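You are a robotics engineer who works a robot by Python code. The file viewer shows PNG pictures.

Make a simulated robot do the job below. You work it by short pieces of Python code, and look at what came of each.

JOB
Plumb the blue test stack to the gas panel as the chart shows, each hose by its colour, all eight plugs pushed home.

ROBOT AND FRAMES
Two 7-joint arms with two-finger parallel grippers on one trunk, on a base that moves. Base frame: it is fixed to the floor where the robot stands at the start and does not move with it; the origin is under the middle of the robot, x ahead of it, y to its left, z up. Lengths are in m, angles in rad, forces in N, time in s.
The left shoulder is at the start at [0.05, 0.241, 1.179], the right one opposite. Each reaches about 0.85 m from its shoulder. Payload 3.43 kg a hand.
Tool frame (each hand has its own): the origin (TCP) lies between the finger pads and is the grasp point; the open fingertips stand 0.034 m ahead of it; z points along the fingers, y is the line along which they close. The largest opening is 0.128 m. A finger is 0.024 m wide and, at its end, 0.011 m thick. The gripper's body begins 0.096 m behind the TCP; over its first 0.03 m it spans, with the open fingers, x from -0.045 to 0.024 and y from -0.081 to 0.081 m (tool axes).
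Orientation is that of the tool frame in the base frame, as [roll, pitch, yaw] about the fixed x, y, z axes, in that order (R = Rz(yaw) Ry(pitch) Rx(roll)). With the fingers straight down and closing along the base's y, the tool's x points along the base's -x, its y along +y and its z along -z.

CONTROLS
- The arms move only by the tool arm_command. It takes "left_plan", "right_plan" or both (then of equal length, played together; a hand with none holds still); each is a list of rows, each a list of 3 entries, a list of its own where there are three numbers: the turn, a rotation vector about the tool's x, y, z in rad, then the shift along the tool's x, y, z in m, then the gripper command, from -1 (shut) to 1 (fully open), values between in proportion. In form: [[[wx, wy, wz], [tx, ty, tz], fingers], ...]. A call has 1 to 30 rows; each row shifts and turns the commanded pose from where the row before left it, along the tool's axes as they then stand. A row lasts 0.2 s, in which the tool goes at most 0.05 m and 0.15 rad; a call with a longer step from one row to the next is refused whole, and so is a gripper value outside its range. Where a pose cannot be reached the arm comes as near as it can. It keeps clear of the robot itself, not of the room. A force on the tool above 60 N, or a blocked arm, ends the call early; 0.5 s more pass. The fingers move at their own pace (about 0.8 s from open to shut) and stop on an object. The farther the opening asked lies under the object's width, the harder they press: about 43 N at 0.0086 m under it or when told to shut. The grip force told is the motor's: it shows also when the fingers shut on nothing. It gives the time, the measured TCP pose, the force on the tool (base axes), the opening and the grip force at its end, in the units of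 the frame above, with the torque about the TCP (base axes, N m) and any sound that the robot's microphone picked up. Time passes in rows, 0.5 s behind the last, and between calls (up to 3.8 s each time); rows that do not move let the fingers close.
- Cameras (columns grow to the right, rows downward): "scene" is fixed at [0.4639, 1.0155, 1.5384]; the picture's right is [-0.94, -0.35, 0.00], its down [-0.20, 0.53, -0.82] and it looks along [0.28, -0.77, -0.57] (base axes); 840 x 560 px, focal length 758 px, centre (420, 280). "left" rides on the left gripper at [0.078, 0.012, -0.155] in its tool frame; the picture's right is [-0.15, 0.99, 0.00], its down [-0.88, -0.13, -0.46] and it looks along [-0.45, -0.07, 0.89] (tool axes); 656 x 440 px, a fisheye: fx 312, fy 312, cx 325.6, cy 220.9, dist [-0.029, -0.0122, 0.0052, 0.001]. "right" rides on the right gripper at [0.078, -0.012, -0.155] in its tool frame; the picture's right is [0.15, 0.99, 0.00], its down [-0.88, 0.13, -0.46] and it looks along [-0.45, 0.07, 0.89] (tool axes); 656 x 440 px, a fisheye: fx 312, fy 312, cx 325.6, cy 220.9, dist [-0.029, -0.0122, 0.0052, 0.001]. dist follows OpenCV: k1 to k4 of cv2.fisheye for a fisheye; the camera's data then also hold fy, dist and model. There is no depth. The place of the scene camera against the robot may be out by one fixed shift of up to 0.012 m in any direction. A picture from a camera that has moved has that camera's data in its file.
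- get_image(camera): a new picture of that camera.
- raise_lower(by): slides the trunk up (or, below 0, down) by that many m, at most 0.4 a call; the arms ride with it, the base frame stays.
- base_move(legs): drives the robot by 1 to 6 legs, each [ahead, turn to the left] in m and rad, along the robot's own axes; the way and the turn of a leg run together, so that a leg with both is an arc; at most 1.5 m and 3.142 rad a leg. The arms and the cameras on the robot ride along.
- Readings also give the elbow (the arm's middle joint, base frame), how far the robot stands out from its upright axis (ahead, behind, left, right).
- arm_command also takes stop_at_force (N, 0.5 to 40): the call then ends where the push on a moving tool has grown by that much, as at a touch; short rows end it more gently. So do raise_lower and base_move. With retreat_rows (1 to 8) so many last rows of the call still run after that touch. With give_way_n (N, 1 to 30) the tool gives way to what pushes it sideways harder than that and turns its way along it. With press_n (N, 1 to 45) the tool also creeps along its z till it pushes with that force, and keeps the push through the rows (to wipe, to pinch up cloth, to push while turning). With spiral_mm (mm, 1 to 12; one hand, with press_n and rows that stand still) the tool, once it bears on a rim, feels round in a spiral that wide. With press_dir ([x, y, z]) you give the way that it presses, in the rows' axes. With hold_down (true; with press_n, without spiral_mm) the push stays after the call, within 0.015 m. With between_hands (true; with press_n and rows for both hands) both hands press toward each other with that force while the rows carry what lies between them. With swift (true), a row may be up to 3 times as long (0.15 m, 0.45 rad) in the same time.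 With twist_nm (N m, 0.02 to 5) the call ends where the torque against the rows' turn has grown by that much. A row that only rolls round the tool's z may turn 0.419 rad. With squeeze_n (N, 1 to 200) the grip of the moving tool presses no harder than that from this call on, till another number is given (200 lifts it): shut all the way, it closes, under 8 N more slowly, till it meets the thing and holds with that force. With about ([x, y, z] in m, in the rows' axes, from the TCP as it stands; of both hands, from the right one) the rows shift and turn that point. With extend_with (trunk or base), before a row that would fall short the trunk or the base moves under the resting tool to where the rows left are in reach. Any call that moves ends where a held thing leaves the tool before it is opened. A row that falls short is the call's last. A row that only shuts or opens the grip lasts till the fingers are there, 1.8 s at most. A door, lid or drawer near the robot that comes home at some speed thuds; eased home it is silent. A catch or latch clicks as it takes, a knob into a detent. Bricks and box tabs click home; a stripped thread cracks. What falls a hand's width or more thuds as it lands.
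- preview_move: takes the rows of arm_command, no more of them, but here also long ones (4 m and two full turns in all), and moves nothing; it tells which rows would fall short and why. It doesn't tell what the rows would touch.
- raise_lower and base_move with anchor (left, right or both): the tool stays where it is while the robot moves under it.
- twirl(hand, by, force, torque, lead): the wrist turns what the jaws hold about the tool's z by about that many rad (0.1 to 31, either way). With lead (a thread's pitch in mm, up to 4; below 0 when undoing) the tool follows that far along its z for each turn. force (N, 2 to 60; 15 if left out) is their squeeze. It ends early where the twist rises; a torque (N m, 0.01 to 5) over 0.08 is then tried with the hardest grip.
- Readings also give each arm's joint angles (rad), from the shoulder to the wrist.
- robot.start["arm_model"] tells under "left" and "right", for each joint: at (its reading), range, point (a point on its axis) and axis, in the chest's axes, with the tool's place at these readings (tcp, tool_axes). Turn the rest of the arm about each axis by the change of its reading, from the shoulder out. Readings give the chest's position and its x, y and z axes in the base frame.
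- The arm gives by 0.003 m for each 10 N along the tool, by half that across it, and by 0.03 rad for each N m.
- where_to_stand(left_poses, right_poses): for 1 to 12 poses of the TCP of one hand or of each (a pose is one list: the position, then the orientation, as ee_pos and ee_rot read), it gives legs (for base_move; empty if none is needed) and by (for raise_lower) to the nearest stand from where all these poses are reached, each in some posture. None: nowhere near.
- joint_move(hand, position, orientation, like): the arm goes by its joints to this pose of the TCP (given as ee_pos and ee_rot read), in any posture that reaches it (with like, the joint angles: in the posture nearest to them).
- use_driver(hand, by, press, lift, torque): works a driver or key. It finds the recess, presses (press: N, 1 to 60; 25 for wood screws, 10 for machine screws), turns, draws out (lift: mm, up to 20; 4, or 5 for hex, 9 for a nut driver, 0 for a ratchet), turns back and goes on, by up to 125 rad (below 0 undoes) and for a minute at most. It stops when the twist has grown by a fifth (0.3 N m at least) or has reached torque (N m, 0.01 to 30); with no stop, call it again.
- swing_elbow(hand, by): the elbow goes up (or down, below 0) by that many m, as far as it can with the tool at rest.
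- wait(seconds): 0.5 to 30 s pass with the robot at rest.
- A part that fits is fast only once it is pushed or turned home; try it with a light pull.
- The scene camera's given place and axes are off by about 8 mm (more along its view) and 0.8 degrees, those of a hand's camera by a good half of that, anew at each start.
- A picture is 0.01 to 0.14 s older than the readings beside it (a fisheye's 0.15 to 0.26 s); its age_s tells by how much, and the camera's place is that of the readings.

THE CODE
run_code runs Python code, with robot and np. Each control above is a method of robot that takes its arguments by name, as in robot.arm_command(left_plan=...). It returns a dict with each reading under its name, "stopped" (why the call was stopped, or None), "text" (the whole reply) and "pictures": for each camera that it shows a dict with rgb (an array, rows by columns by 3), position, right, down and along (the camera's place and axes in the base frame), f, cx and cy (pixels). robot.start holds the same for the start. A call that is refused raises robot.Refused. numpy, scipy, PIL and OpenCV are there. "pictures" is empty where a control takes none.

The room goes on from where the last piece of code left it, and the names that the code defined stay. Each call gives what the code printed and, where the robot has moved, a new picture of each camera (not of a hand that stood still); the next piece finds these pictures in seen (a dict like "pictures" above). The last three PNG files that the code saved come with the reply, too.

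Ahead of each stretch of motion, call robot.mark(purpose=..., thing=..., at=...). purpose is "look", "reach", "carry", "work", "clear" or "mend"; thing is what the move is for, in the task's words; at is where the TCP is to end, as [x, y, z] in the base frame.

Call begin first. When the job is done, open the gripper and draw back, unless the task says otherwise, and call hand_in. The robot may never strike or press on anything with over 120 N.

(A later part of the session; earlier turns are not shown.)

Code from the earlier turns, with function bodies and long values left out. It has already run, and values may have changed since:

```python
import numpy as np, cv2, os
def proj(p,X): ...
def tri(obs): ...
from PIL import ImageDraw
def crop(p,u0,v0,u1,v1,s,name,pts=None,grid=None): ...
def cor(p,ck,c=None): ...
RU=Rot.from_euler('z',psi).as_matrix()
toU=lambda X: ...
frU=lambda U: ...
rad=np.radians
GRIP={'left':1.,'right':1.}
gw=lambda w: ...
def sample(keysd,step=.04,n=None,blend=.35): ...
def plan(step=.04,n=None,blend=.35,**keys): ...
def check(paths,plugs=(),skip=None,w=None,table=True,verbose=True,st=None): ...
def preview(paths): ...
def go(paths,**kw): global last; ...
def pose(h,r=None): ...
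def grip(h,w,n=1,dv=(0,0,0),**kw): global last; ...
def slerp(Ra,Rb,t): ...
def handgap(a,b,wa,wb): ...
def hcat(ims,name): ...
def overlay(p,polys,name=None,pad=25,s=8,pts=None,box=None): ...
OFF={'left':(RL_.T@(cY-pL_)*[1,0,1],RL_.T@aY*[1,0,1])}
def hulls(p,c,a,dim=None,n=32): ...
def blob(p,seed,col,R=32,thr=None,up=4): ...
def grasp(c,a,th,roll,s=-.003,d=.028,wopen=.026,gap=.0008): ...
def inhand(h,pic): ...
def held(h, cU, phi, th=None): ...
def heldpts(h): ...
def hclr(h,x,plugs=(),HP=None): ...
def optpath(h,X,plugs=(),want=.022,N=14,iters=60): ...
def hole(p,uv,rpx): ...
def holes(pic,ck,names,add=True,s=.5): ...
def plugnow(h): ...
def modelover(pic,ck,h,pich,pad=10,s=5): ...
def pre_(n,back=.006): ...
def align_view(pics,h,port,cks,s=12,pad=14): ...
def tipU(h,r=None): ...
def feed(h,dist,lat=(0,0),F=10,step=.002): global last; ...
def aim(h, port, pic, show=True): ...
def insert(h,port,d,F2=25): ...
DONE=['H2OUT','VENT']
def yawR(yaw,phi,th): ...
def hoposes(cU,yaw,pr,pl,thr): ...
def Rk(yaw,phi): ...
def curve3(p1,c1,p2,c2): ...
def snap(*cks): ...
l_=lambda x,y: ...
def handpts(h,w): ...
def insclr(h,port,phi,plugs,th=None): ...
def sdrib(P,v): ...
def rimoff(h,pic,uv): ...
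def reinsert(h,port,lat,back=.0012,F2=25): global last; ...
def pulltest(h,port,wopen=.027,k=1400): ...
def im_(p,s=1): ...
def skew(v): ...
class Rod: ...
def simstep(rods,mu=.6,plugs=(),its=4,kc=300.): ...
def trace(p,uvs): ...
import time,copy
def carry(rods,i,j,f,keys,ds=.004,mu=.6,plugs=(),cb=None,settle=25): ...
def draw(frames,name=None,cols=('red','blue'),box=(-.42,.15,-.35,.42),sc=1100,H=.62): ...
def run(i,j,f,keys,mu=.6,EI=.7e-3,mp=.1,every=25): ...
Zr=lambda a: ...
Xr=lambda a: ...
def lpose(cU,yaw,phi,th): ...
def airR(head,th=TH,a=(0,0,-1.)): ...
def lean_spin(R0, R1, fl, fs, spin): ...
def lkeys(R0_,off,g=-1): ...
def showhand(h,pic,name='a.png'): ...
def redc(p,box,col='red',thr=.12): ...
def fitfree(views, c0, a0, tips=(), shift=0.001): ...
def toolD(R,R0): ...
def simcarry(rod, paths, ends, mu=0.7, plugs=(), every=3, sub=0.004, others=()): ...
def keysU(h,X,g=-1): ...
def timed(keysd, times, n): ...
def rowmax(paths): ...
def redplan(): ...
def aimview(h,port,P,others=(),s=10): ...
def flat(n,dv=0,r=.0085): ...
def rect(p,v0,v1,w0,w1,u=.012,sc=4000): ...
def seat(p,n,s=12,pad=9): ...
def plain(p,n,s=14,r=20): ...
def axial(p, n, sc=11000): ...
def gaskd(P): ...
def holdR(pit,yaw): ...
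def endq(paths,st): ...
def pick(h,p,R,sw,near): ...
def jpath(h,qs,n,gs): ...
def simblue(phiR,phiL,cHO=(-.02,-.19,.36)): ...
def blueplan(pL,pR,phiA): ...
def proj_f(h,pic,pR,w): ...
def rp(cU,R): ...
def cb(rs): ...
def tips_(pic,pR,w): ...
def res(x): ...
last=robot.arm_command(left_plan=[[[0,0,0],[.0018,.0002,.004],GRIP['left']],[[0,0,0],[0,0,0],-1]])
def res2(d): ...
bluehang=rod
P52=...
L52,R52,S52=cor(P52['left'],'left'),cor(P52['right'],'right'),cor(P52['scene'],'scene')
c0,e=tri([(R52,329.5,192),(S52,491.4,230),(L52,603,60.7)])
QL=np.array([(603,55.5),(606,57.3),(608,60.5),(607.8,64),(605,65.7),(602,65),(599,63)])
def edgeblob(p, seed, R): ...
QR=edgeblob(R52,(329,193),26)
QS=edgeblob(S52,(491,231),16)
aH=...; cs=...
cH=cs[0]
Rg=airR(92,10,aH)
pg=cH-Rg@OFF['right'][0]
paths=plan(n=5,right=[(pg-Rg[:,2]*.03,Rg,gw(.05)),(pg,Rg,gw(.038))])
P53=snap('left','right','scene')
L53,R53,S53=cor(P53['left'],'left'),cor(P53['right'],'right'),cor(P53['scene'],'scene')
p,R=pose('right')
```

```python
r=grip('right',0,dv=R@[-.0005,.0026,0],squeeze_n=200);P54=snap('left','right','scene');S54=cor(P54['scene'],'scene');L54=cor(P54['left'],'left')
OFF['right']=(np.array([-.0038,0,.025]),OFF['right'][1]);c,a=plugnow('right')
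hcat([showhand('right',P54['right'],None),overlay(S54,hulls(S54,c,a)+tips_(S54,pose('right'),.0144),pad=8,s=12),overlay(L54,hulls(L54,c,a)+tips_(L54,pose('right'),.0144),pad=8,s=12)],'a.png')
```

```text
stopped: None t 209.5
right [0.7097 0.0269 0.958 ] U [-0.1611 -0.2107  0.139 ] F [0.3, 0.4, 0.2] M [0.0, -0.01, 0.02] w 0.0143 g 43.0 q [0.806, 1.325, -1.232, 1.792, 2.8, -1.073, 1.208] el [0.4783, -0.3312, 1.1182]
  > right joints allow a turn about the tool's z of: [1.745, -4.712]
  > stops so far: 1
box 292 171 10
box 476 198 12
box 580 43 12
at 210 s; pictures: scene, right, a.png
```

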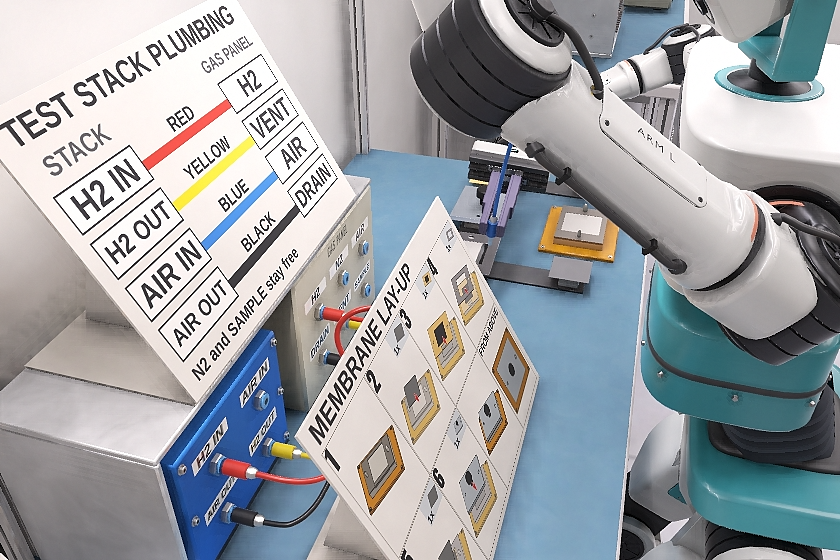

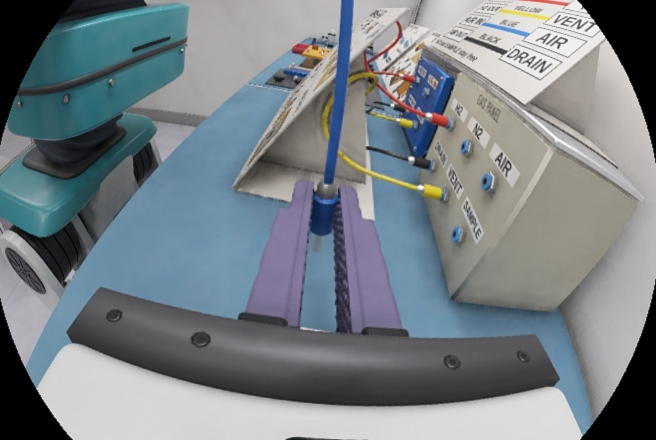

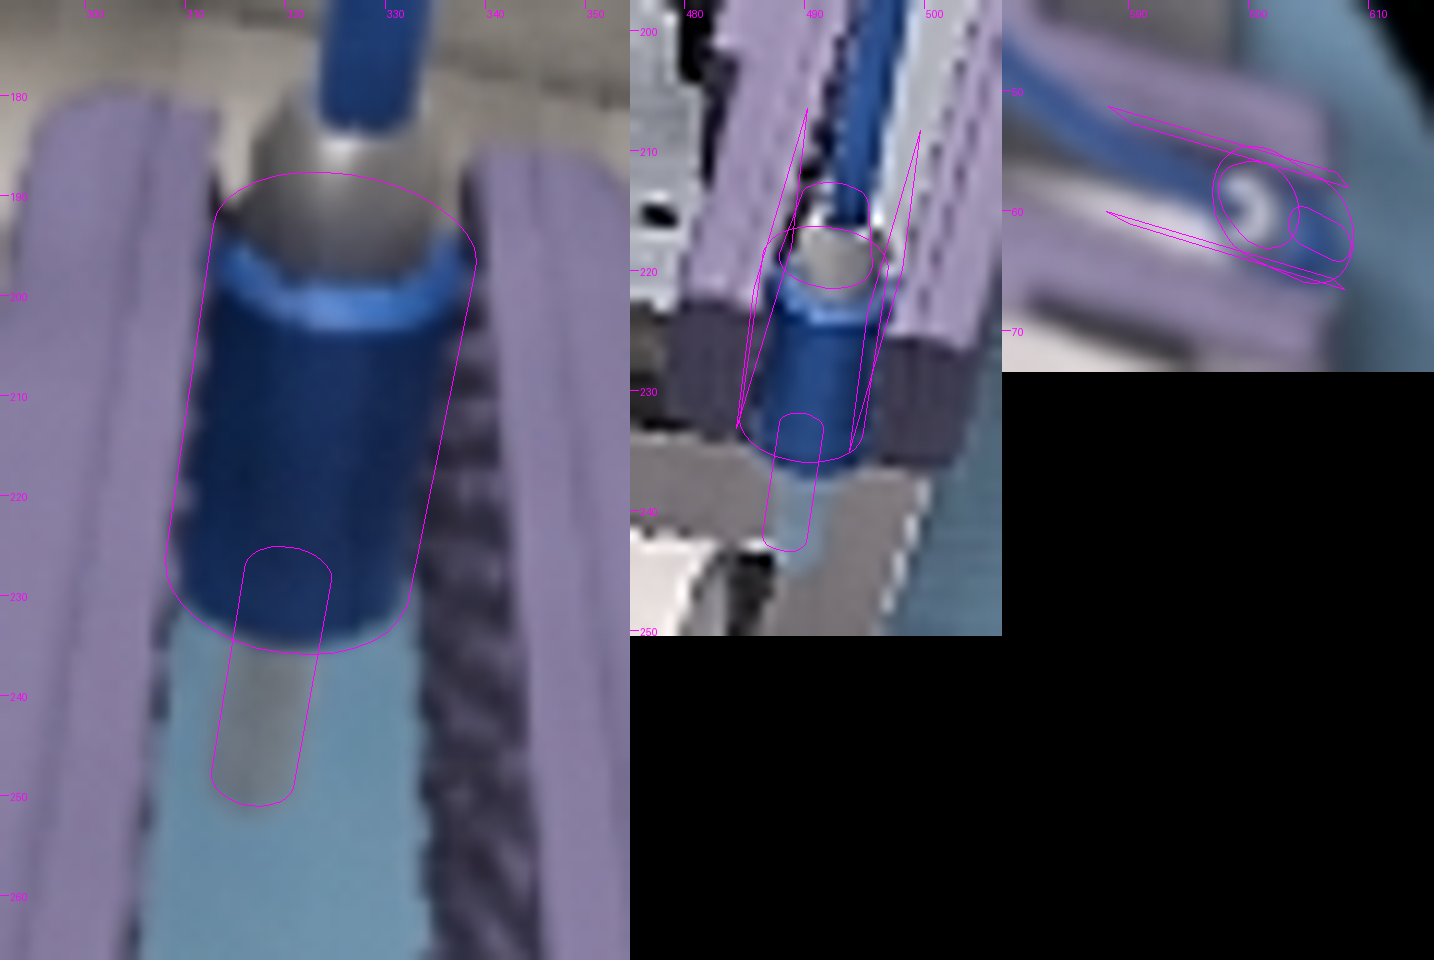

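```python
rod=copy.deepcopy(bluehang);c0=rod.plug(1)[0]
carry([rod],0,rod.m-1,.4,[(c0,Xr(75)),(c0,Xr(150))],settle=250);print([x.round(3) for x in rod.plug(0)]);bluehang2=rod
def blueplan(phiA,phiL=3):
    XL=[[-.05,-.13,.42,48,9],[-.04,-.065,.21,22,9],[-.037,.02,.19,12,7],[-.035,.12,.185,7,7],[-.035,.21,.165,4,8],[*pre_('AIRIN',.004),phiL]]
    Rm=held('right',[0,0,0],-45)[1];Rq=slerp(pose('right')[1],Rm,.48)
    KR=[(frU([-.10,-.245,.155])-Rq@OFF['right'][0],Rq,-1)]+keysU('right',[[-.04,-.31,.18,-46,8],[-.035,-.33,.18,(phiA-3*40)/4,10],[-.04,-.285,.175,(phiA-40)/2,10],[-.042,-.195,.16,(4*phiA-40)/5,10],[-.042,-.16,.15,phiA,10]])
    t=[0,.27,.54,.65,.77,.9,1];a=timed({'left':[(*pose('left'),-1)]+keysU('left',XL),'right':[(*pose('right'),-1)]+KR},{'left':t,'right':t},34)
    b=sample({'right':[a['right'][-1],*keysU('right',[[*pre_('AIR',.004),phiA]])]},n=5);return {'left':a['left']+[a['left'][-1]]*5,'right':a['right']+b['right'][1:]}
ims=[]
for phiA in(-5,-45):
    rod=copy.deepcopy(bluehang2);pth=blueplan(phiA);fr=simcarry(rod,pth,{'left':1,'right':0},plugs=DONE,mu=.5,sub=.002,every=3);ims.append(draw(fr,cols=('blue',),box=(-.38,.06,-.37,.32),sc=1000,H=.63))
ims[0].save('a.png');ims[1].save('b.png')
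```

```text
[array([-0.154, -0.182,  0.136]), array([ 0.113, -0.045, -0.993])]
lowest over racks 0.092
lowest over racks 0.092
at 210 s; pictures: a.png, b.png
```

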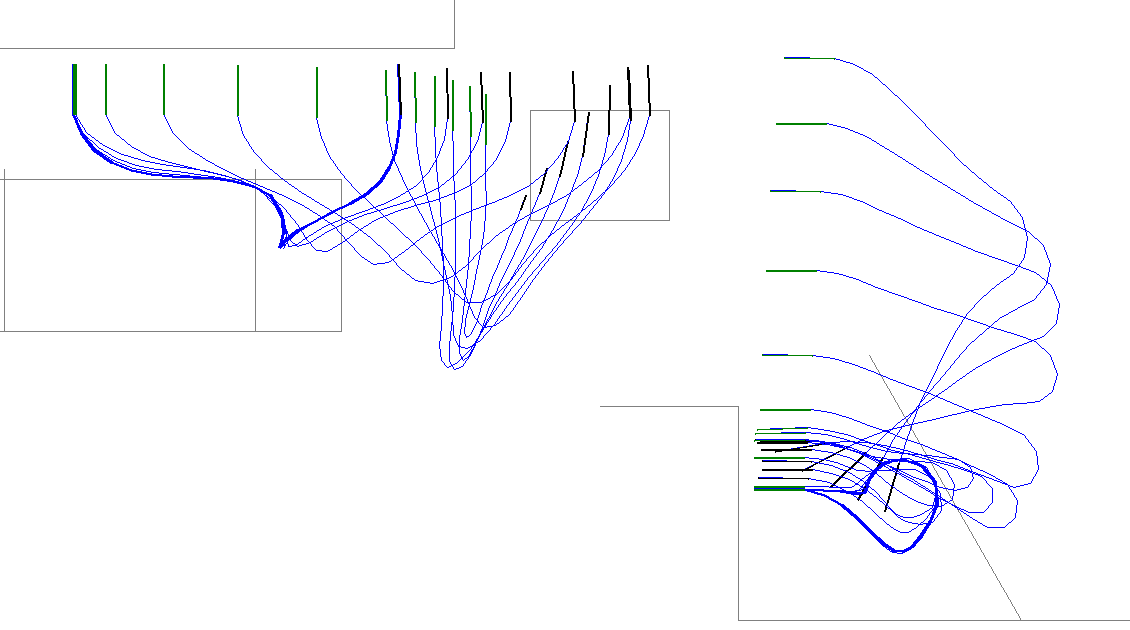

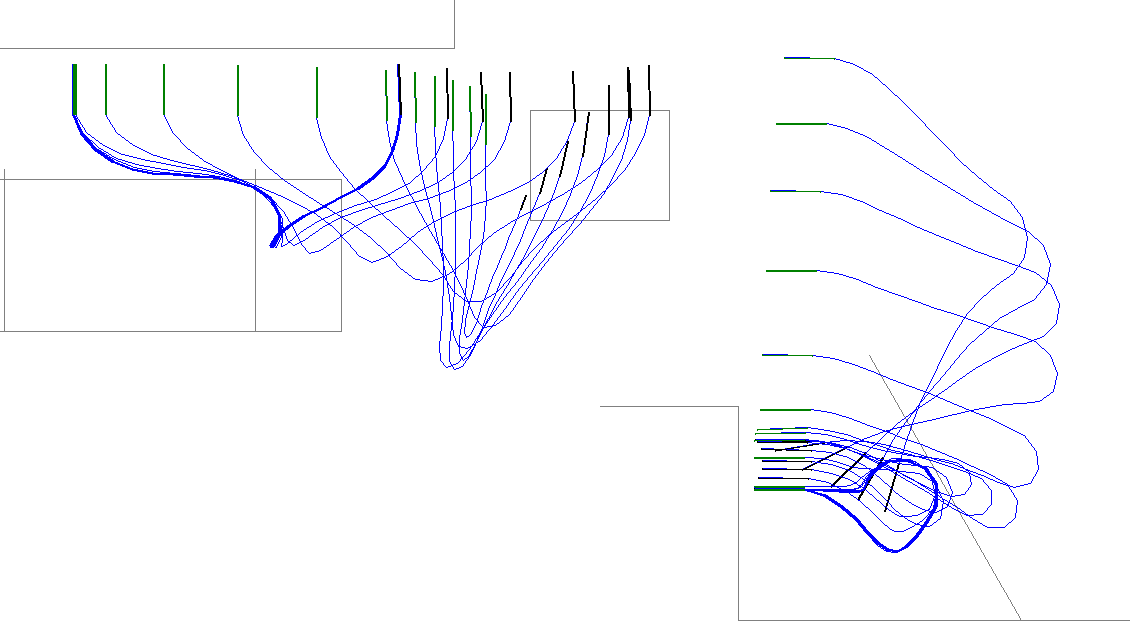

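```python
import inspect
print(OFF, DONE, GRIP)
for h in ['left','right']:
    p,R=pose(h); print(h,toU(p),R)
```

```text
{'left': (array([-0.0037,  0.    ,  0.0248]), array([-0.9877,  0.    ,  0.1564])), 'right': (array([-0.0038,  0.    ,  0.025 ]), array([-0.9848,  0.    ,  0.1736]))} ['H2OUT', 'VENT', 'AIROUT', 'DRAIN', 'H2IN', 'H2'] {'left': -1.0, 'right': -1.0}
left [-0.0782 -0.153   0.6188] [[-0.9776 -0.0185  0.2097]
 [-0.2032  0.3438 -0.9168]
 [-0.0552 -0.9389 -0.3398]]
right [-0.1593 -0.2125  0.1406] [[-0.0961  0.9922 -0.079 ]
 [ 0.2161  0.0983  0.9714]
 [ 0.9716  0.0762 -0.2239]]
at 210 s; pictures: none, as the robot has not moved
```

```python
P=snap('scene','left','right')
from PIL import Image
Image.fromarray(P['scene']['rgb']).resize((1680,1120),Image.LANCZOS).save('s.png')
hcat([Image.fromarray(P['left']['rgb']),Image.fromarray(P['right']['rgb'])],'h.png')
XL=[[-.05,-.13,.42,48,9],[-.04,-.065,.21,22,9],[-.037,.02,.19,12,7]]
Rm=held('right',[0,0,0],-45)[1];Rq=slerp(pose('right')[1],Rm,.48)
KR=[(frU([-.10,-.245,.155])-Rq@OFF['right'][0],Rq,-1)]+keysU('right',[[-.04,-.31,.18,-46,8],[-.035,-.33,.18,-40,10]])
t=[0,.42,.84,1]
for n in (21,22,23,24):
    pa=timed({'left':[(*pose('left'),-1)]+keysU('left',XL),'right':[(*pose('right'),-1)]+KR},{'left':t,'right':t},n)
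    print(n,rowmax(pa))
    if max(v[0] for v in rowmax(pa).values())<.148 and max(v[1] for v in rowmax(pa).values())<.049: break
check(pa,plugs=DONE,w=.02)
print([round(handgap(a,b,.02,.02),3) for a,b in zip(pa['left'],pa['right'])])
print([round(np.linalg.norm((a[0]+a[1]@OFF['left'][0])-(b[0]+b[1]@OFF['right'][0])),3) for a,b in zip(pa['left'],pa['right'])])
preview(pa)
```

```text
21 {'left': (np.float64(0.058), np.float64(0.031)), 'right': (np.float64(0.129), np.float64(0.012))}
l 0 [-0.078 -0.153  0.619] body 0.253 pchart fing 0.264 pchart arm 0.244 card e 0.000 [ 2.24  0.29 -1.44  1.24  2.46 -0.86  1.2 ]
l 1 [-0.077 -0.151  0.61 ] body 0.249 pchart fing 0.258 pchart arm 0.243 card e 0.000 [ 2.23  0.3  -1.45  1.25  2.45 -0.87  1.19]
l 2 [-0.074 -0.147  0.591] body 0.239 pchart fing 0.245 pchart arm 0.240 card e 0.000 [ 2.22  0.32 -1.47  1.28  2.44 -0.88  1.19]
l 3 [-0.071 -0.143  0.569] body 0.228 pchart fing 0.231 pchart arm 0.238 card e 0.000 [ 2.21  0.33 -1.49  1.32  2.43 -0.89  1.19]
l 4 [-0.068 -0.138  0.546] body 0.218 pchart fing 0.216 pchart arm 0.235 card e 0.000 [ 2.2   0.34 -1.52  1.35  2.41 -0.89  1.18]
l 5 [-0.065 -0.133  0.524] body 0.207 pchart fing 0.201 pchart arm 0.233 card e 0.000 [ 2.19  0.35 -1.54  1.38  2.39 -0.9   1.18]
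l 6 [-0.063 -0.128  0.501] body 0.196 pchart fing 0.185 pchart arm 0.231 card e 0.000 [ 2.19  0.36 -1.57  1.41  2.37 -0.91  1.17]
l 7 [-0.061 -0.122  0.478] body 0.186 pchart fing 0.170 pchart arm 0.228 card e 0.000 [ 2.18  0.37 -1.6   1.44  2.35 -0.92  1.17]
l 8 [-0.059 -0.117  0.454] body 0.176 pchart fing 0.154 pchart arm 0.226 card e 0.000 [ 2.17  0.38 -1.63  1.47  2.33 -0.92  1.17]
l 9 [-0.057 -0.111  0.43 ] body 0.165 pchart fing 0.139 pchart arm 0.224 card e 0.000 [ 2.17  0.38 -1.66  1.49  2.31 -0.93  1.17]
l 10 [-0.056 -0.105  0.403] body 0.151 card fing 0.123 pchart arm 0.214 pchart e 0.000 [ 2.16  0.38 -1.7   1.52  2.28 -0.92  1.17]
l 11 [-0.054 -0.1    0.373] body 0.128 card fing 0.105 pchart arm 0.202 pchart e 0.000 [ 2.14  0.38 -1.74  1.56  2.24 -0.91  1.18]
l 12 [-0.053 -0.095  0.343] body 0.105 card fing 0.088 pchart arm 0.190 pchart e 0.000 [ 2.13  0.37 -1.79  1.58  2.21 -0.9   1.19]
l 13 [-0.051 -0.089  0.313] body 0.083 card fing 0.070 pchart arm 0.178 pchart e 0.000 [ 2.12  0.35 -1.83  1.61  2.17 -0.89  1.2 ]
l 14 [-0.05  -0.083  0.285] body 0.064 card fing 0.055 unit arm 0.165 card e 0.000 [ 2.11  0.34 -1.88  1.62  2.13 -0.88  1.21]
l 15 [-0.049 -0.075  0.261] body 0.050 card fing 0.044 unit arm 0.148 card e 0.000 [ 2.1   0.32 -1.92  1.63  2.1  -0.89  1.22]
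l 16 [-0.048 -0.065  0.242] body 0.041 card fing 0.042 unit arm 0.136 card e 0.000 [ 2.1   0.3  -1.95  1.63  2.08 -0.9   1.22]
l 17 [-0.047 -0.053  0.23 ] body 0.038 card fing 0.041 unit arm 0.130 card e 0.000 [ 2.1   0.29 -1.98  1.63  2.07 -0.93  1.22]
l 18 [-0.046 -0.033  0.222] body 0.038 card fing 0.041 unit arm 0.127 card e 0.000 [ 2.11  0.31 -2.    1.64  2.06 -0.97  1.19]
l 19 [-0.045 -0.003  0.216] body 0.040 card fing 0.040 unit arm 0.126 card e 0.000 [ 2.12  0.35 -2.03  1.65  2.06 -1.02  1.16]
l 20 [-0.044  0.017  0.214] body 0.043 card fing 0.040 unit arm 0.127 card e 0.000 [ 2.13  0.38 -2.04  1.66  2.06 -1.05  1.13]
l 21 [-0.044  0.025  0.214] body 0.044 card fing 0.040 unit arm 0.128 card e 0.000 [ 2.13  0.39 -2.05  1.66  2.06 -1.07  1.11]
left min body 0.038 fing 0.040 arm 0.126 ikerr 0.0000 end q [ 2.13  0.39 -2.05  1.66  2.06 -1.07  1.11] elbow [0.6166 0.5587 1.3295]
r 0 [-0.159 -0.212  0.141] body 0.070 rack fing 0.085 rack arm 0.071 rack e 0.000 [ 0.81  1.32 -1.23  1.78  2.8  -1.08  1.21]
r 1 [-0.156 -0.215  0.142] body 0.073 rack fing 0.085 rack arm 0.075 rack e 0.000 [ 0.82  1.32 -1.23  1.77  2.78 -1.09  1.2 ]
r 2 [-0.15  -0.22   0.145] body 0.077 rack fing 0.085 rack arm 0.084 rack e 0.000 [ 0.85  1.31 -1.21  1.75  2.74 -1.12  1.18]
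r 3 [-0.143 -0.227  0.149] body 0.081 rack fing 0.085 rack arm 0.095 rack e 0.000 [ 0.88  1.3  -1.2   1.73  2.69 -1.15  1.14]
r 4 [-0.135 -0.233  0.153] body 0.084 rack fing 0.085 rack arm 0.107 rack e 0.000 [ 0.91  1.29 -1.18  1.7   2.64 -1.18  1.11]
r 5 [-0.128 -0.24   0.157] body 0.088 rack fing 0.087 rack arm 0.120 rack e 0.000 [ 0.94  1.28 -1.17  1.68  2.6  -1.21  1.07]
r 6 [-0.121 -0.246  0.16 ] body 0.092 rack fing 0.091 rack arm 0.132 rack e 0.000 [ 0.96  1.27 -1.15  1.66  2.55 -1.24  1.02]
r 7 [-0.114 -0.253  0.164] body 0.090 rack fing 0.094 rack arm 0.144 rack e 0.000 [ 0.99  1.26 -1.14  1.64  2.51 -1.26  0.97]
r 8 [-0.107 -0.26   0.167] body 0.087 rack fing 0.096 rack arm 0.156 rack e 0.000 [ 1.01  1.25 -1.13  1.63  2.47 -1.29  0.92]
r 9 [-0.1   -0.267  0.171] body 0.088 rack fing 0.098 rack arm 0.167 rack e 0.000 [ 1.03  1.25 -1.11  1.61  2.43 -1.31  0.86]
r 10 [-0.092 -0.275  0.175] body 0.091 rack fing 0.101 rack arm 0.178 rack e 0.000 [ 1.05  1.24 -1.1   1.59  2.39 -1.33  0.78]
r 11 [-0.084 -0.282  0.179] body 0.097 rack fing 0.104 rack arm 0.190 rack e 0.000 [ 1.07  1.23 -1.08  1.58  2.35 -1.34  0.69]
r 12 [-0.076 -0.291  0.183] body 0.104 rack fing 0.108 rack arm 0.200 rack e 0.000 [ 1.08  1.23 -1.07  1.56  2.31 -1.35  0.59]
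r 13 [-0.068 -0.299  0.187] body 0.112 rack fing 0.113 rack arm 0.209 rack e 0.000 [ 1.1   1.23 -1.05  1.55  2.28 -1.36  0.49]
r 14 [-0.061 -0.307  0.191] body 0.121 rack fing 0.117 rack arm 0.217 rack e 0.000 [ 1.11  1.23 -1.03  1.54  2.25 -1.36  0.4 ]
r 15 [-0.054 -0.315  0.194] body 0.126 rack fing 0.120 rack arm 0.223 rack e 0.000 [ 1.11  1.23 -1.02  1.53  2.22 -1.36  0.32]
r 16 [-0.05  -0.322  0.196] body 0.130 rack fing 0.122 rack arm 0.229 rack e 0.000 [ 1.13  1.23 -1.02  1.52  2.19 -1.36  0.27]
r 17 [-0.047 -0.329  0.197] body 0.134 rack fing 0.122 rack arm 0.233 rack e 0.000 [ 1.14  1.23 -1.02  1.52  2.16 -1.37  0.26]
r 18 [-0.045 -0.335  0.198] body 0.139 rack fing 0.118 rack arm 0.235 rack e 0.000 [ 1.15  1.24 -1.02  1.52  2.13 -1.38  0.26]
r 19 [-0.043 -0.341  0.198] body 0.144 rack fing 0.115 rack arm 0.237 rack e 0.000 [ 1.17  1.24 -1.02  1.53  2.1  -1.38  0.27]
r 20 [-0.043 -0.344  0.198] body 0.147 rack fing 0.112 rack arm 0.238 rack e 0.000 [ 1.18  1.24 -1.02  1.53  2.08 -1.39  0.28]
r 21 [-0.043 -0.345  0.198] body 0.148 rack fing 0.111 rack arm 0.239 rack e 0.000 [ 1.18  1.25 -1.02  1.54  2.07 -1.39  0.29]
right min body 0.070 fing 0.085 arm 0.071 ikerr 0.0000 end q [ 1.18  1.25 -1.02  1.54  2.07 -1.39  0.29] elbow [ 0.5146 -0.3188  1.1476]
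[np.float64(0.366), np.float64(0.357), np.float64(0.339), np.float64(0.321), np.float64(0.306), np.float64(0.287), np.float64(0.264), np.float64(0.244), np.float64(0.228), np.float64(0.212), np.float64(0.196), np.float64(0.187), np.float64(0.187), np.float64(0.172), np.float64(0.167), np.float64(0.172), np.float64(0.185), np.float64(0.203), np.float64(0.232), np.float64(0.269), np.float64(0.294), np.float64(0.304)]
[np.float64(0.488), np.float64(0.477), np.float64(0.455), np.float64(0.429), np.float64(0.404), np.float64(0.379), np.float64(0.355), np.float64(0.332), np.float64(0.309), np.float64(0.288), np.float64(0.266), np.float64(0.245), np.float64(0.227), np.float64(0.216), np.float64(0.214), np.float64(0.22), np.float64(0.233), np.float64(0.251), np.float64(0.279), np.float64(0.315), np.float64(0.341), np.float64(0.35)]
21 rows: every row is in reach
at 210 s; pictures: scene, s.png, h.png
```

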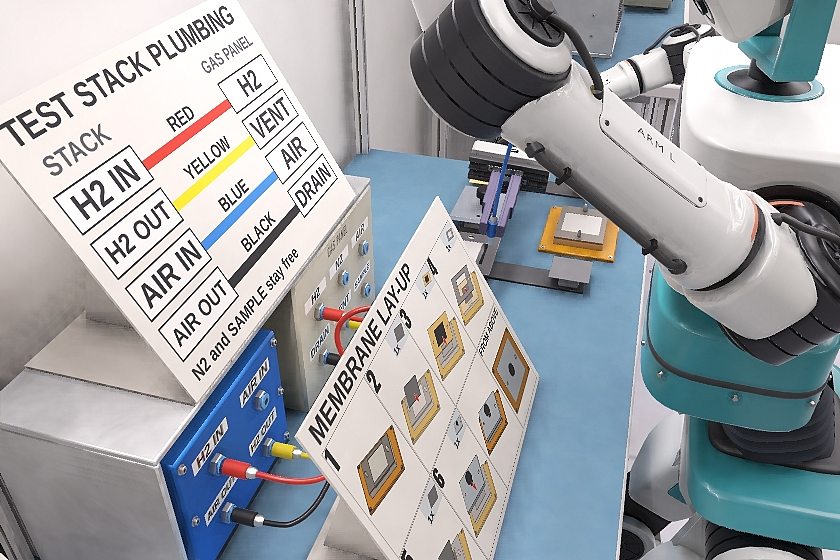

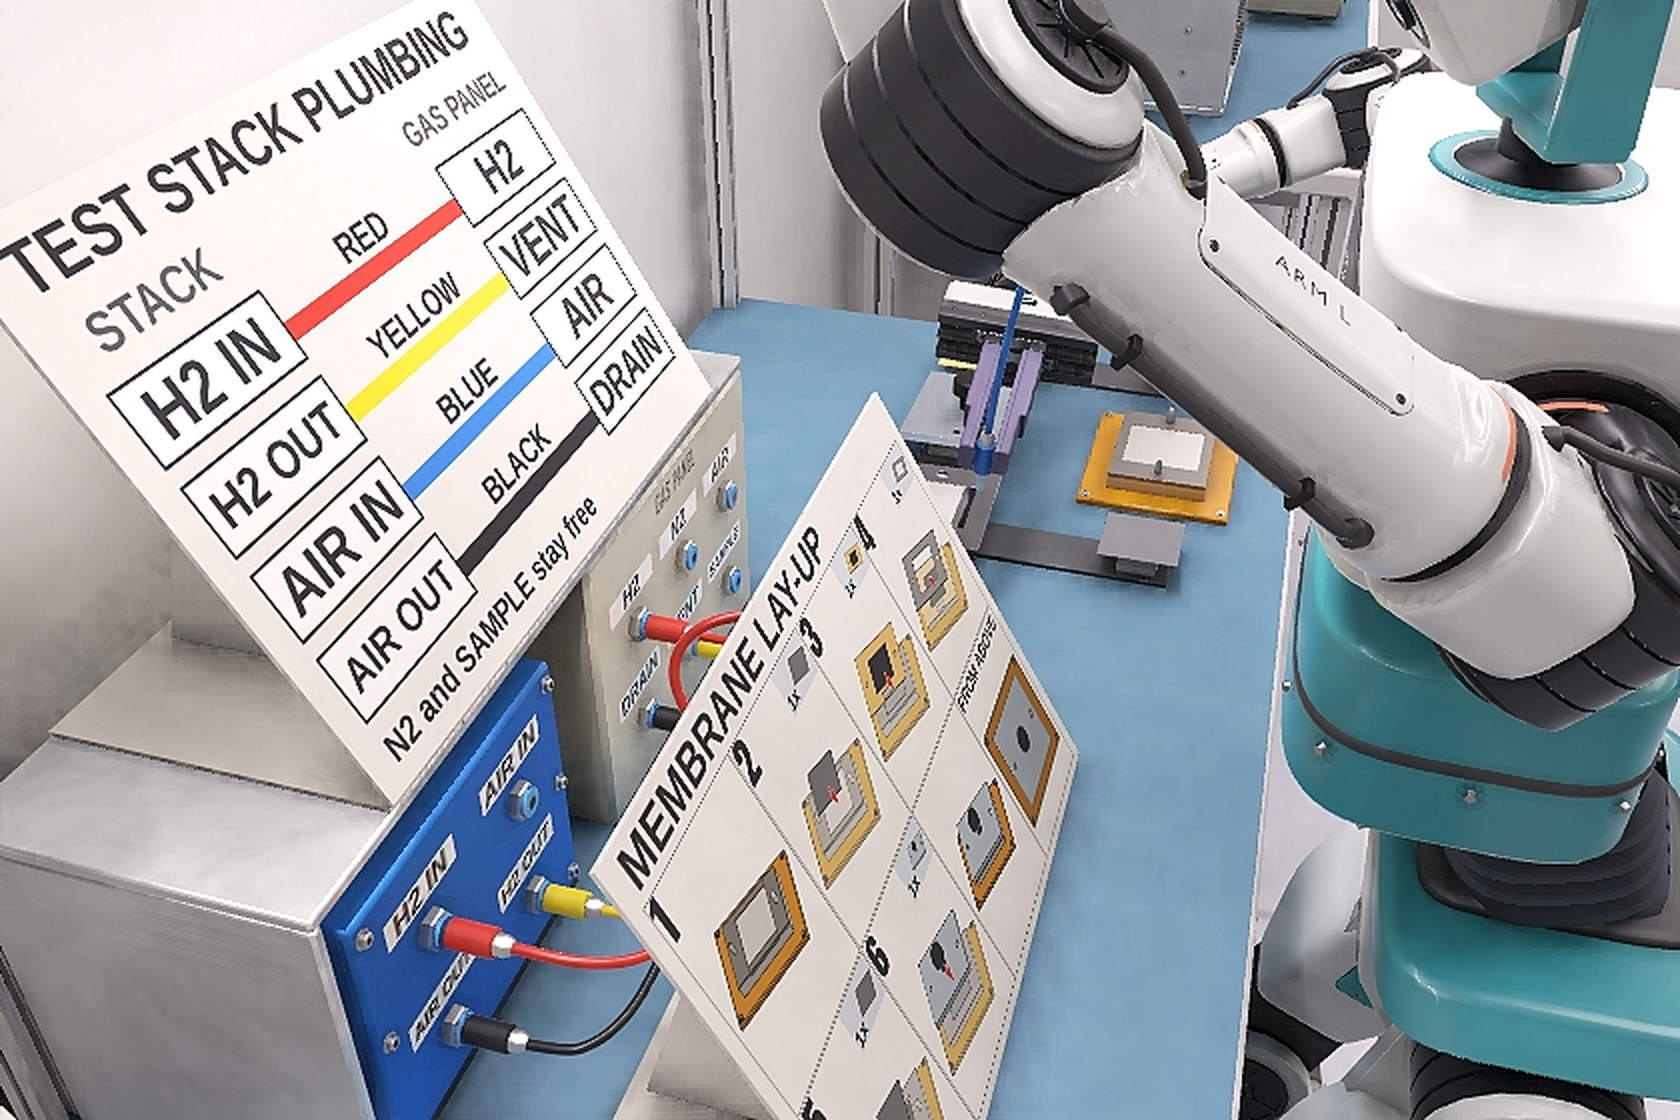

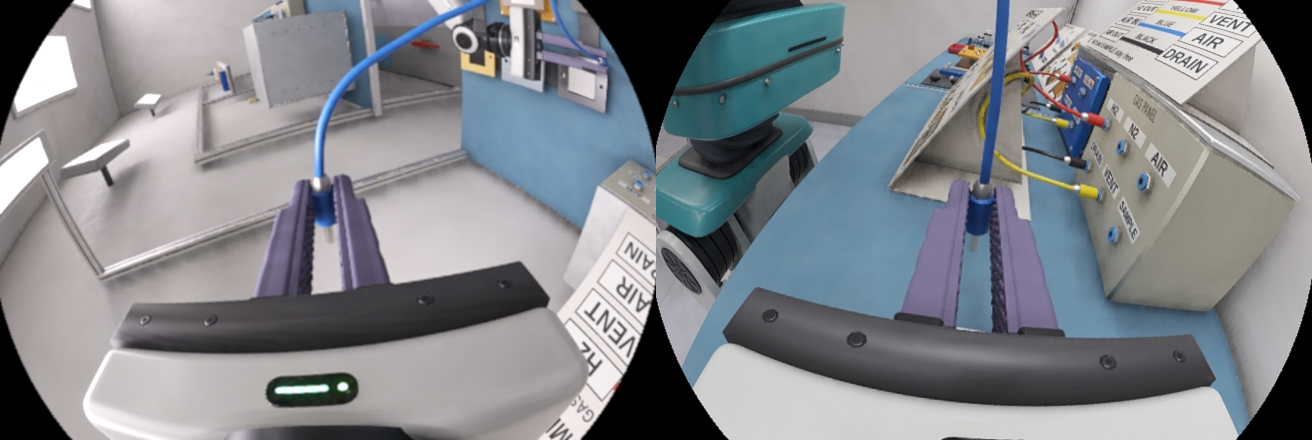

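```python
robot.mark(purpose='carry',thing='blue hose to AIR IN and AIR',at=pa['left'][-1][0].tolist())
r=go(pa)
P=snap('scene','left','right')
hcat([Image.fromarray(P['left']['rgb']),Image.fromarray(P['right']['rgb'])],'h.png')
```

```text
stopped: None t 214.2
left [0.8112 0.2678 1.0329] U [-0.0451  0.0236  0.2139] F [1.5, 0.6, 0.1] M [-0.02, -0.01, 0.04] w 0.0143 g 43.2 q [2.124, 0.393, -2.035, 1.674, 2.046, -1.077, 1.138] el [0.6201, 0.5595, 1.3301]
right [ 0.8335 -0.0985  1.0168] U [-0.0452 -0.3434  0.1978] F [0.0, 1.3, -1.3] M [0.0, 0.0, 0.01] w 0.0143 g 43.3 q [1.182, 1.26, -1.038, 1.557, 2.075, -1.368, 0.293] el [0.513, -0.3185, 1.1498]
  > left joints allow a turn about the tool's z of: [4.189, -2.269]
  > right joints allow a turn about the tool's z of: [2.793, -3.316]
  > stops so far: 1
left err [-0.0014 -0.0015  0.0003] [0.001 0.001 0.008]
right err [-0.0023  0.0019 -0.0006] [ 0.002 -0.002 -0.   ]
at 215 s; pictures: scene, right, left, h.png
```

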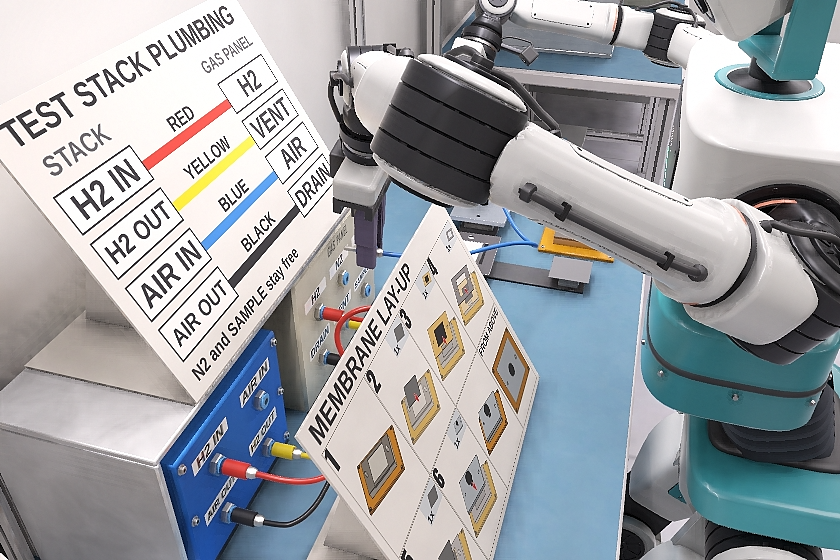

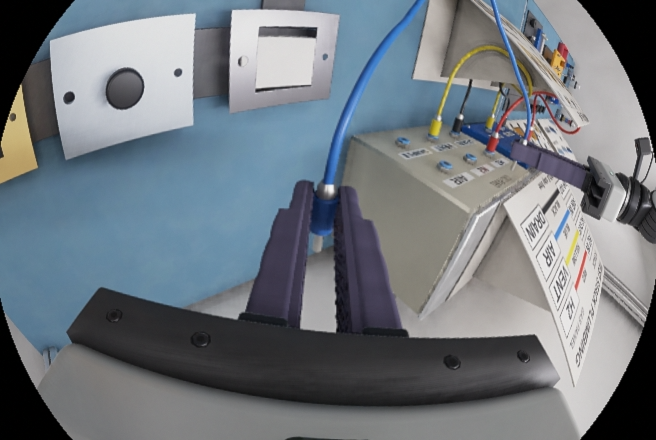

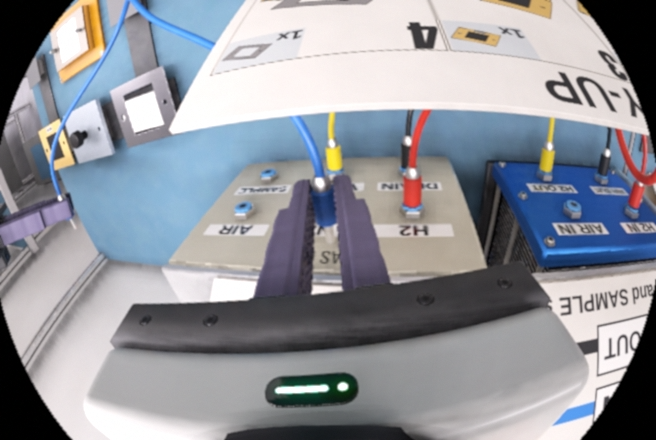

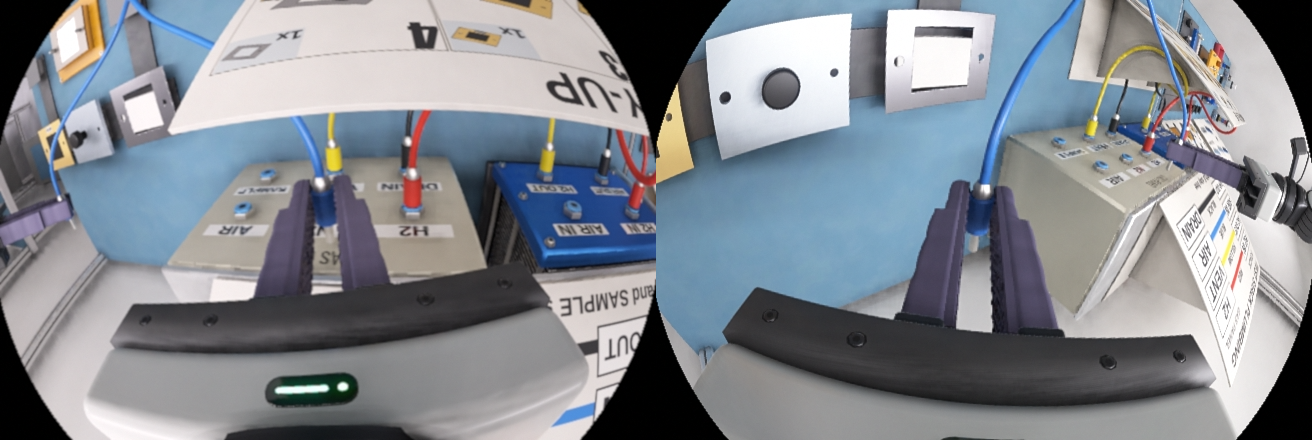

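```python
a=crop(P['scene'],450,190,570,280,8,'/tmp/t.bmp')
b=crop(P['left'],80,0,220,90,5,'/tmp/t.bmp')
hcat([a,b],'a.png')
print(r['text'])
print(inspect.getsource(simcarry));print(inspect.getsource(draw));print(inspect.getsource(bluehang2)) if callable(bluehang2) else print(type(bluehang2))
```

```text
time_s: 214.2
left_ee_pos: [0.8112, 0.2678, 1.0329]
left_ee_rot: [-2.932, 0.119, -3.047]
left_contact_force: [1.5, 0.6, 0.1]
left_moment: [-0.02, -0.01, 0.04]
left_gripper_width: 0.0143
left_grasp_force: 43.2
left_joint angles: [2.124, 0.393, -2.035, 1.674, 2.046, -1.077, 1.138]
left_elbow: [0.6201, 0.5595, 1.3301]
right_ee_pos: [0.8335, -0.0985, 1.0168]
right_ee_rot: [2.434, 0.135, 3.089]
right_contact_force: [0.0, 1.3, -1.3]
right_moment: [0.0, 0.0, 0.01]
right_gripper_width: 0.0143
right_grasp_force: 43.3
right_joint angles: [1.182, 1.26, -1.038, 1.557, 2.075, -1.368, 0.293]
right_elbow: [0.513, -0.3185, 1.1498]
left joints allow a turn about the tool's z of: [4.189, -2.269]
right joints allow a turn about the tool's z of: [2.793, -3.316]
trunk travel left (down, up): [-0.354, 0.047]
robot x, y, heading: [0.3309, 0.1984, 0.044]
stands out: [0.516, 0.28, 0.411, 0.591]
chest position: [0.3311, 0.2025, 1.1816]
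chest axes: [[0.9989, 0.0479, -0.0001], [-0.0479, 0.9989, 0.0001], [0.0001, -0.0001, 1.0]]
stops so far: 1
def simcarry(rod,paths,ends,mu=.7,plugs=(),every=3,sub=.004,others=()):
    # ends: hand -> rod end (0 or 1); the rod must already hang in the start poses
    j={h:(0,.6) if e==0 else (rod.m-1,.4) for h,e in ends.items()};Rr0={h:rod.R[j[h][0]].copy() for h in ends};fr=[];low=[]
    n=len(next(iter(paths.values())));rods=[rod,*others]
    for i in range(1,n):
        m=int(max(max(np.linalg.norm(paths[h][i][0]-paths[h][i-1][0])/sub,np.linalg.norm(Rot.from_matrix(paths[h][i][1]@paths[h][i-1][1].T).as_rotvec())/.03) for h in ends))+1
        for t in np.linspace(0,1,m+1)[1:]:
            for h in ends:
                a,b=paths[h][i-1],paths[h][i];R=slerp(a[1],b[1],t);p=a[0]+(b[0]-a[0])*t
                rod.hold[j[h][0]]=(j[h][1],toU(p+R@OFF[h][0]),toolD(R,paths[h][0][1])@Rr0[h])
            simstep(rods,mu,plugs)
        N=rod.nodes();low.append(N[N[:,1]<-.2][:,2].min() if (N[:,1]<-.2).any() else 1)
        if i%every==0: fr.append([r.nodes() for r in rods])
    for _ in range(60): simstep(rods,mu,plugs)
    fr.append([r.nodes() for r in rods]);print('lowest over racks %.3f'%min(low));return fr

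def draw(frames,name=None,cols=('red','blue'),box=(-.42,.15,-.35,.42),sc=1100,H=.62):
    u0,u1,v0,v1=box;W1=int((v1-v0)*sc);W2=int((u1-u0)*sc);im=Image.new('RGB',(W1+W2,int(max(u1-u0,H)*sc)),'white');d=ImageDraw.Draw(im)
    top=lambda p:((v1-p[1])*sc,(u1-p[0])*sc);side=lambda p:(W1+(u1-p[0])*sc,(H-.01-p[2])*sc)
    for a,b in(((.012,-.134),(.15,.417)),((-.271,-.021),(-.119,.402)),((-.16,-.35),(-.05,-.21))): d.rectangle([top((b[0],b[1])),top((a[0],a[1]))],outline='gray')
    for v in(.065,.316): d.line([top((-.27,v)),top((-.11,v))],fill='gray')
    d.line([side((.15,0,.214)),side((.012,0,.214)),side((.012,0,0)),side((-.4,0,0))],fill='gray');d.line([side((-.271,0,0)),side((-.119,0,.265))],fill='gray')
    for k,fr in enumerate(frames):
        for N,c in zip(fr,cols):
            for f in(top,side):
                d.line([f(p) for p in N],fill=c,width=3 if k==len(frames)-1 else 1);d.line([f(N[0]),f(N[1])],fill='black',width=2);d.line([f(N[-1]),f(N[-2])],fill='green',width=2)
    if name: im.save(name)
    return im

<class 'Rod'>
at 215 s; pictures: a.png
```

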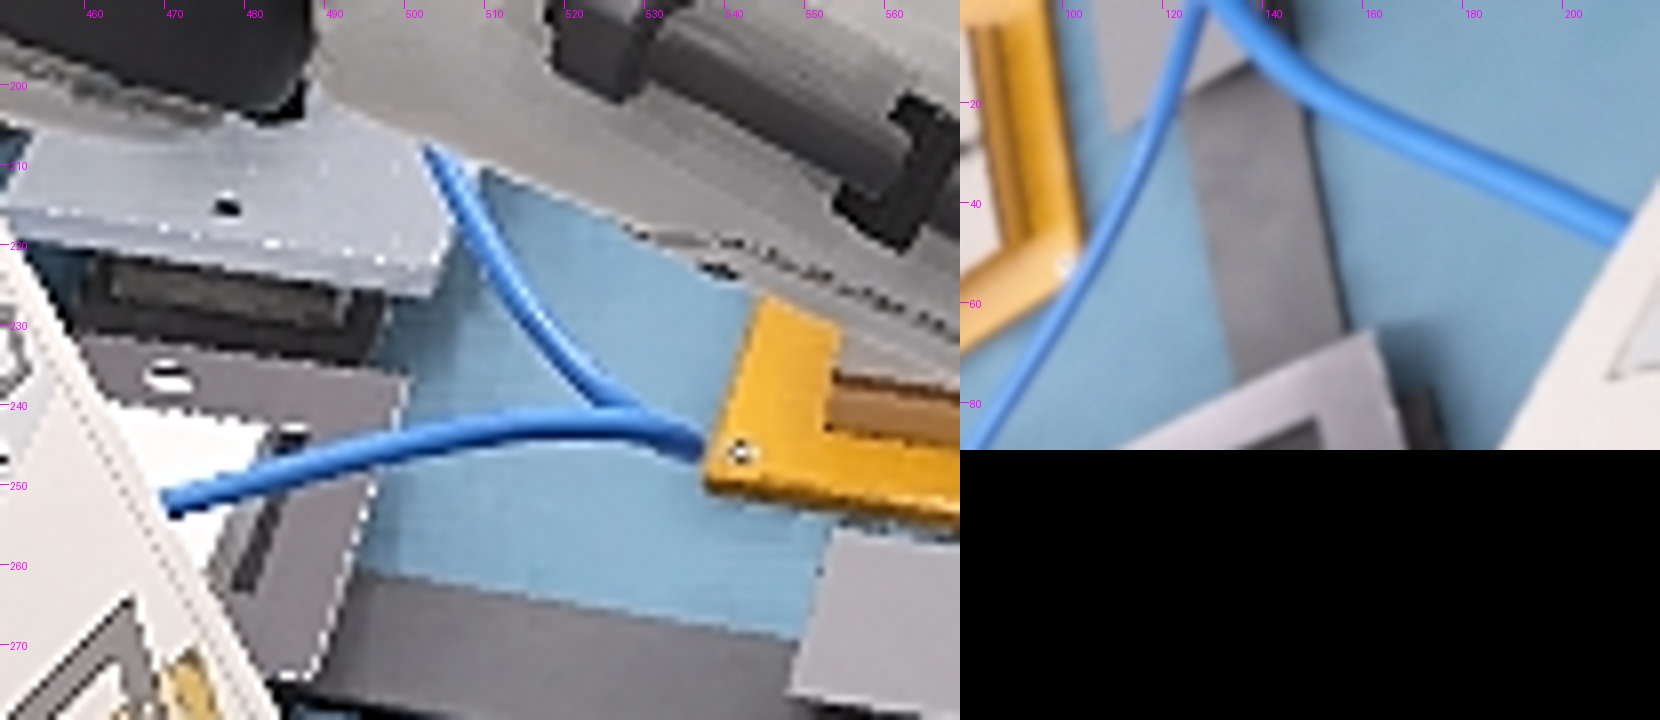

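```python
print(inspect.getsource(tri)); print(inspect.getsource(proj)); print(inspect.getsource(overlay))
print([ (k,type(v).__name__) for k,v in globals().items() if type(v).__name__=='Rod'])
print(bluehang2.hold, bluehang2.nodes()[[0,-1]])
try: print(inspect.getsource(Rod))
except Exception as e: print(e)
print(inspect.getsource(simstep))
```

```text
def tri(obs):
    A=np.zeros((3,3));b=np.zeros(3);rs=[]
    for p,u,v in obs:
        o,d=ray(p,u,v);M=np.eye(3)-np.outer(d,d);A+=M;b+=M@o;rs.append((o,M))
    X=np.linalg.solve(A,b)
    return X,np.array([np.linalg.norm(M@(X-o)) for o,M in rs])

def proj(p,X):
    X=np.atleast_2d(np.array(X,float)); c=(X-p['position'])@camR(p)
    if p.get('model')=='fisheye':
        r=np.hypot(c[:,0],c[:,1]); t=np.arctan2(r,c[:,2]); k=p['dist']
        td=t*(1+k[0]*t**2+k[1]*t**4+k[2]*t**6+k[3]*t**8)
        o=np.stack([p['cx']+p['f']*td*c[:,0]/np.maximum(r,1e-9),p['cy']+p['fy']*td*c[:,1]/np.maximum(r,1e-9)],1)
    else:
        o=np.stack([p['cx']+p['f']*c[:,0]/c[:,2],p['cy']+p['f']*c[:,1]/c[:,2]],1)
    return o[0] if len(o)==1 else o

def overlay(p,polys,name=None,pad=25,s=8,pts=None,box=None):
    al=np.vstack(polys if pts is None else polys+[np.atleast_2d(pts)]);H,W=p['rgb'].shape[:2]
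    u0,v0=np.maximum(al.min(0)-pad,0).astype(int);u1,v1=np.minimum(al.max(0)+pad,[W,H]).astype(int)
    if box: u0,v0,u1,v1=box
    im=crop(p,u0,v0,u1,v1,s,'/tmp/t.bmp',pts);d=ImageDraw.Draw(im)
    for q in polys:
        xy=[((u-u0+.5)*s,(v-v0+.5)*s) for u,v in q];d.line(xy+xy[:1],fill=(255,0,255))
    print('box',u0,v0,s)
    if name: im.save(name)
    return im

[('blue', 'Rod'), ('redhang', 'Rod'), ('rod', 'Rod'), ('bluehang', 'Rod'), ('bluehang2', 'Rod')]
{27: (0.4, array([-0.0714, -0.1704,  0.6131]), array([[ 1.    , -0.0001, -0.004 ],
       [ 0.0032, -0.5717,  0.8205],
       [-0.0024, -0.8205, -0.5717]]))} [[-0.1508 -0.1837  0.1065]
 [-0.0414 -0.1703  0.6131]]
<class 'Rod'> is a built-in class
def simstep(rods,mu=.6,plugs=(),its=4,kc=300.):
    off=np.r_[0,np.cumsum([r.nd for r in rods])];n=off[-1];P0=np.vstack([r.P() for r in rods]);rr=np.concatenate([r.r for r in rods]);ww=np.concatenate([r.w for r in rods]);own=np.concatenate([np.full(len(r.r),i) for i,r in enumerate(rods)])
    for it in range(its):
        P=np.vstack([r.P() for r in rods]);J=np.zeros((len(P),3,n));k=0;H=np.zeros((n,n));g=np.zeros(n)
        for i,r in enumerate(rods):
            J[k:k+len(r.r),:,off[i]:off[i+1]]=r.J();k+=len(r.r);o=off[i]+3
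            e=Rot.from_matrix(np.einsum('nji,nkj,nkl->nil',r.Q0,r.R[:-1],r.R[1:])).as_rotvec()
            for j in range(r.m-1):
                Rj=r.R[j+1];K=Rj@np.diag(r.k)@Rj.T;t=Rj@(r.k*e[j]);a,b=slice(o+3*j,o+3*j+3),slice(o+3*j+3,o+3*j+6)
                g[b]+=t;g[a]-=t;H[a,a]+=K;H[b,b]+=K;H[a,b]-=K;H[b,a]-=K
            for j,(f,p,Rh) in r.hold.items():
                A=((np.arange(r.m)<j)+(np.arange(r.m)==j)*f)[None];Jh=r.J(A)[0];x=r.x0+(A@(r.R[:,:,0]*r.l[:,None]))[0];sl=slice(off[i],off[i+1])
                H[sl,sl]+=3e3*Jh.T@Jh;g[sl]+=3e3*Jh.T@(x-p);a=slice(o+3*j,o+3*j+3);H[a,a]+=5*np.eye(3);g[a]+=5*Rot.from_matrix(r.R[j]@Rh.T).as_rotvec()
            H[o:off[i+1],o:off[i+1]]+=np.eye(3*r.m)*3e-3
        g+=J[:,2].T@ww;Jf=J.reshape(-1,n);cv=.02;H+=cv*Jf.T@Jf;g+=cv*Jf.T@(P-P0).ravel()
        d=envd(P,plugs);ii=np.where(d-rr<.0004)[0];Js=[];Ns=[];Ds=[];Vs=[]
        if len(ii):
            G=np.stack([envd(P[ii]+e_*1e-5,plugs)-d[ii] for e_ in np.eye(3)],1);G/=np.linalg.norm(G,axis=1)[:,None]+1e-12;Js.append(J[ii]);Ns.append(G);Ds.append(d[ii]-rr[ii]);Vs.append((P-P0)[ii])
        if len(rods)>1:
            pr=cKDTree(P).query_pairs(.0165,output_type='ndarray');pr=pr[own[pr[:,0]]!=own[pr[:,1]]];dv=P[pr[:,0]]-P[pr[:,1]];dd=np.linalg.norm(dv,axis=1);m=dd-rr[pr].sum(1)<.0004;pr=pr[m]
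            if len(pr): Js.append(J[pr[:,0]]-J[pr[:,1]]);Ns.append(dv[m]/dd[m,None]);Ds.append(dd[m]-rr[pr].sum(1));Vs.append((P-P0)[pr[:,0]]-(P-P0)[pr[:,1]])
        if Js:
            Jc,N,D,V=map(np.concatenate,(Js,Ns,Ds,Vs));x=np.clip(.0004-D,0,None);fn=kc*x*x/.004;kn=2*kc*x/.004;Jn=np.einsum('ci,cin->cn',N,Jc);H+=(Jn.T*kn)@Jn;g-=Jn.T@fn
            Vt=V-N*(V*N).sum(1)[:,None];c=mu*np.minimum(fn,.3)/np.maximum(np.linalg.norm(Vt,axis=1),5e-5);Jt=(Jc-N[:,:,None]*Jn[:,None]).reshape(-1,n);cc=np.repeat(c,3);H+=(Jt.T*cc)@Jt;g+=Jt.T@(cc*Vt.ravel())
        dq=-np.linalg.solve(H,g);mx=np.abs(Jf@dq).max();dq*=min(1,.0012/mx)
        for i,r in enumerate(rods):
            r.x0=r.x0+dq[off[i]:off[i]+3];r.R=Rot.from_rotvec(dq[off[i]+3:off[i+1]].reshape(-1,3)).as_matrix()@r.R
at 215 s; pictures: none, as the robot has not moved
```

```python
import copy
rod=copy.deepcopy(bluehang2)
# bring model's lower end to the right hand
print(rod.m, toU(pa['right'][0][0]+pa['right'][0][1]@OFF['right'][0]), toU(pa['left'][0][0]+pa['left'][0][1]@OFF['left'][0]))
fr=simcarry(rod,pa,{'left':1,'right':0},plugs=())
N=rod.nodes();print(N.round(3))
ims=[]
for c in ('scene','left','right'):
    im=Image.fromarray(P[c]['rgb']).copy();d=ImageDraw.Draw(im)
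    for u,v in proj(P[c],np.array([frU(x) for x in N])): d.ellipse([u-2,v-2,u+2,v+2],outline='magenta')
    ims.append(im)
ims[0].save('a.png');hcat(ims[1:],'b.png')
X,e=tri([(P['scene'],537,246),(P['left'],129,-5)]);print(toU(X),e)
```

```text
28 [-0.1594 -0.189   0.1313] [-0.0708 -0.1755  0.6106]
lowest over racks 0.093
[[-0.005 -0.329  0.181]
 [-0.055 -0.33   0.18 ]
 [-0.075 -0.325  0.177]
 [-0.093 -0.316  0.173]
 [-0.109 -0.304  0.167]
 [-0.124 -0.29   0.159]
 [-0.136 -0.275  0.153]
 [-0.148 -0.259  0.146]
 [-0.159 -0.242  0.14 ]
 [-0.171 -0.226  0.133]
 [-0.184 -0.211  0.126]
 [-0.198 -0.197  0.118]
 [-0.213 -0.185  0.111]
 [-0.228 -0.171  0.112]
 [-0.237 -0.155  0.122]
 [-0.236 -0.139  0.136]
 [-0.225 -0.126  0.147]
 [-0.209 -0.113  0.153]
 [-0.194 -0.1    0.157]
 [-0.179 -0.085  0.16 ]
 [-0.166 -0.069  0.163]
 [-0.153 -0.053  0.167]
 [-0.14  -0.037  0.17 ]
 [-0.126 -0.021  0.173]
 [-0.112 -0.007  0.178]
 [-0.095  0.005  0.184]
 [-0.077  0.015  0.188]
 [-0.057  0.02   0.19 ]
 [-0.007  0.02   0.189]]
[-0.2376 -0.1511  0.1292] [0.0047 0.0047]
at 215 s; pictures: a.png, b.png
```

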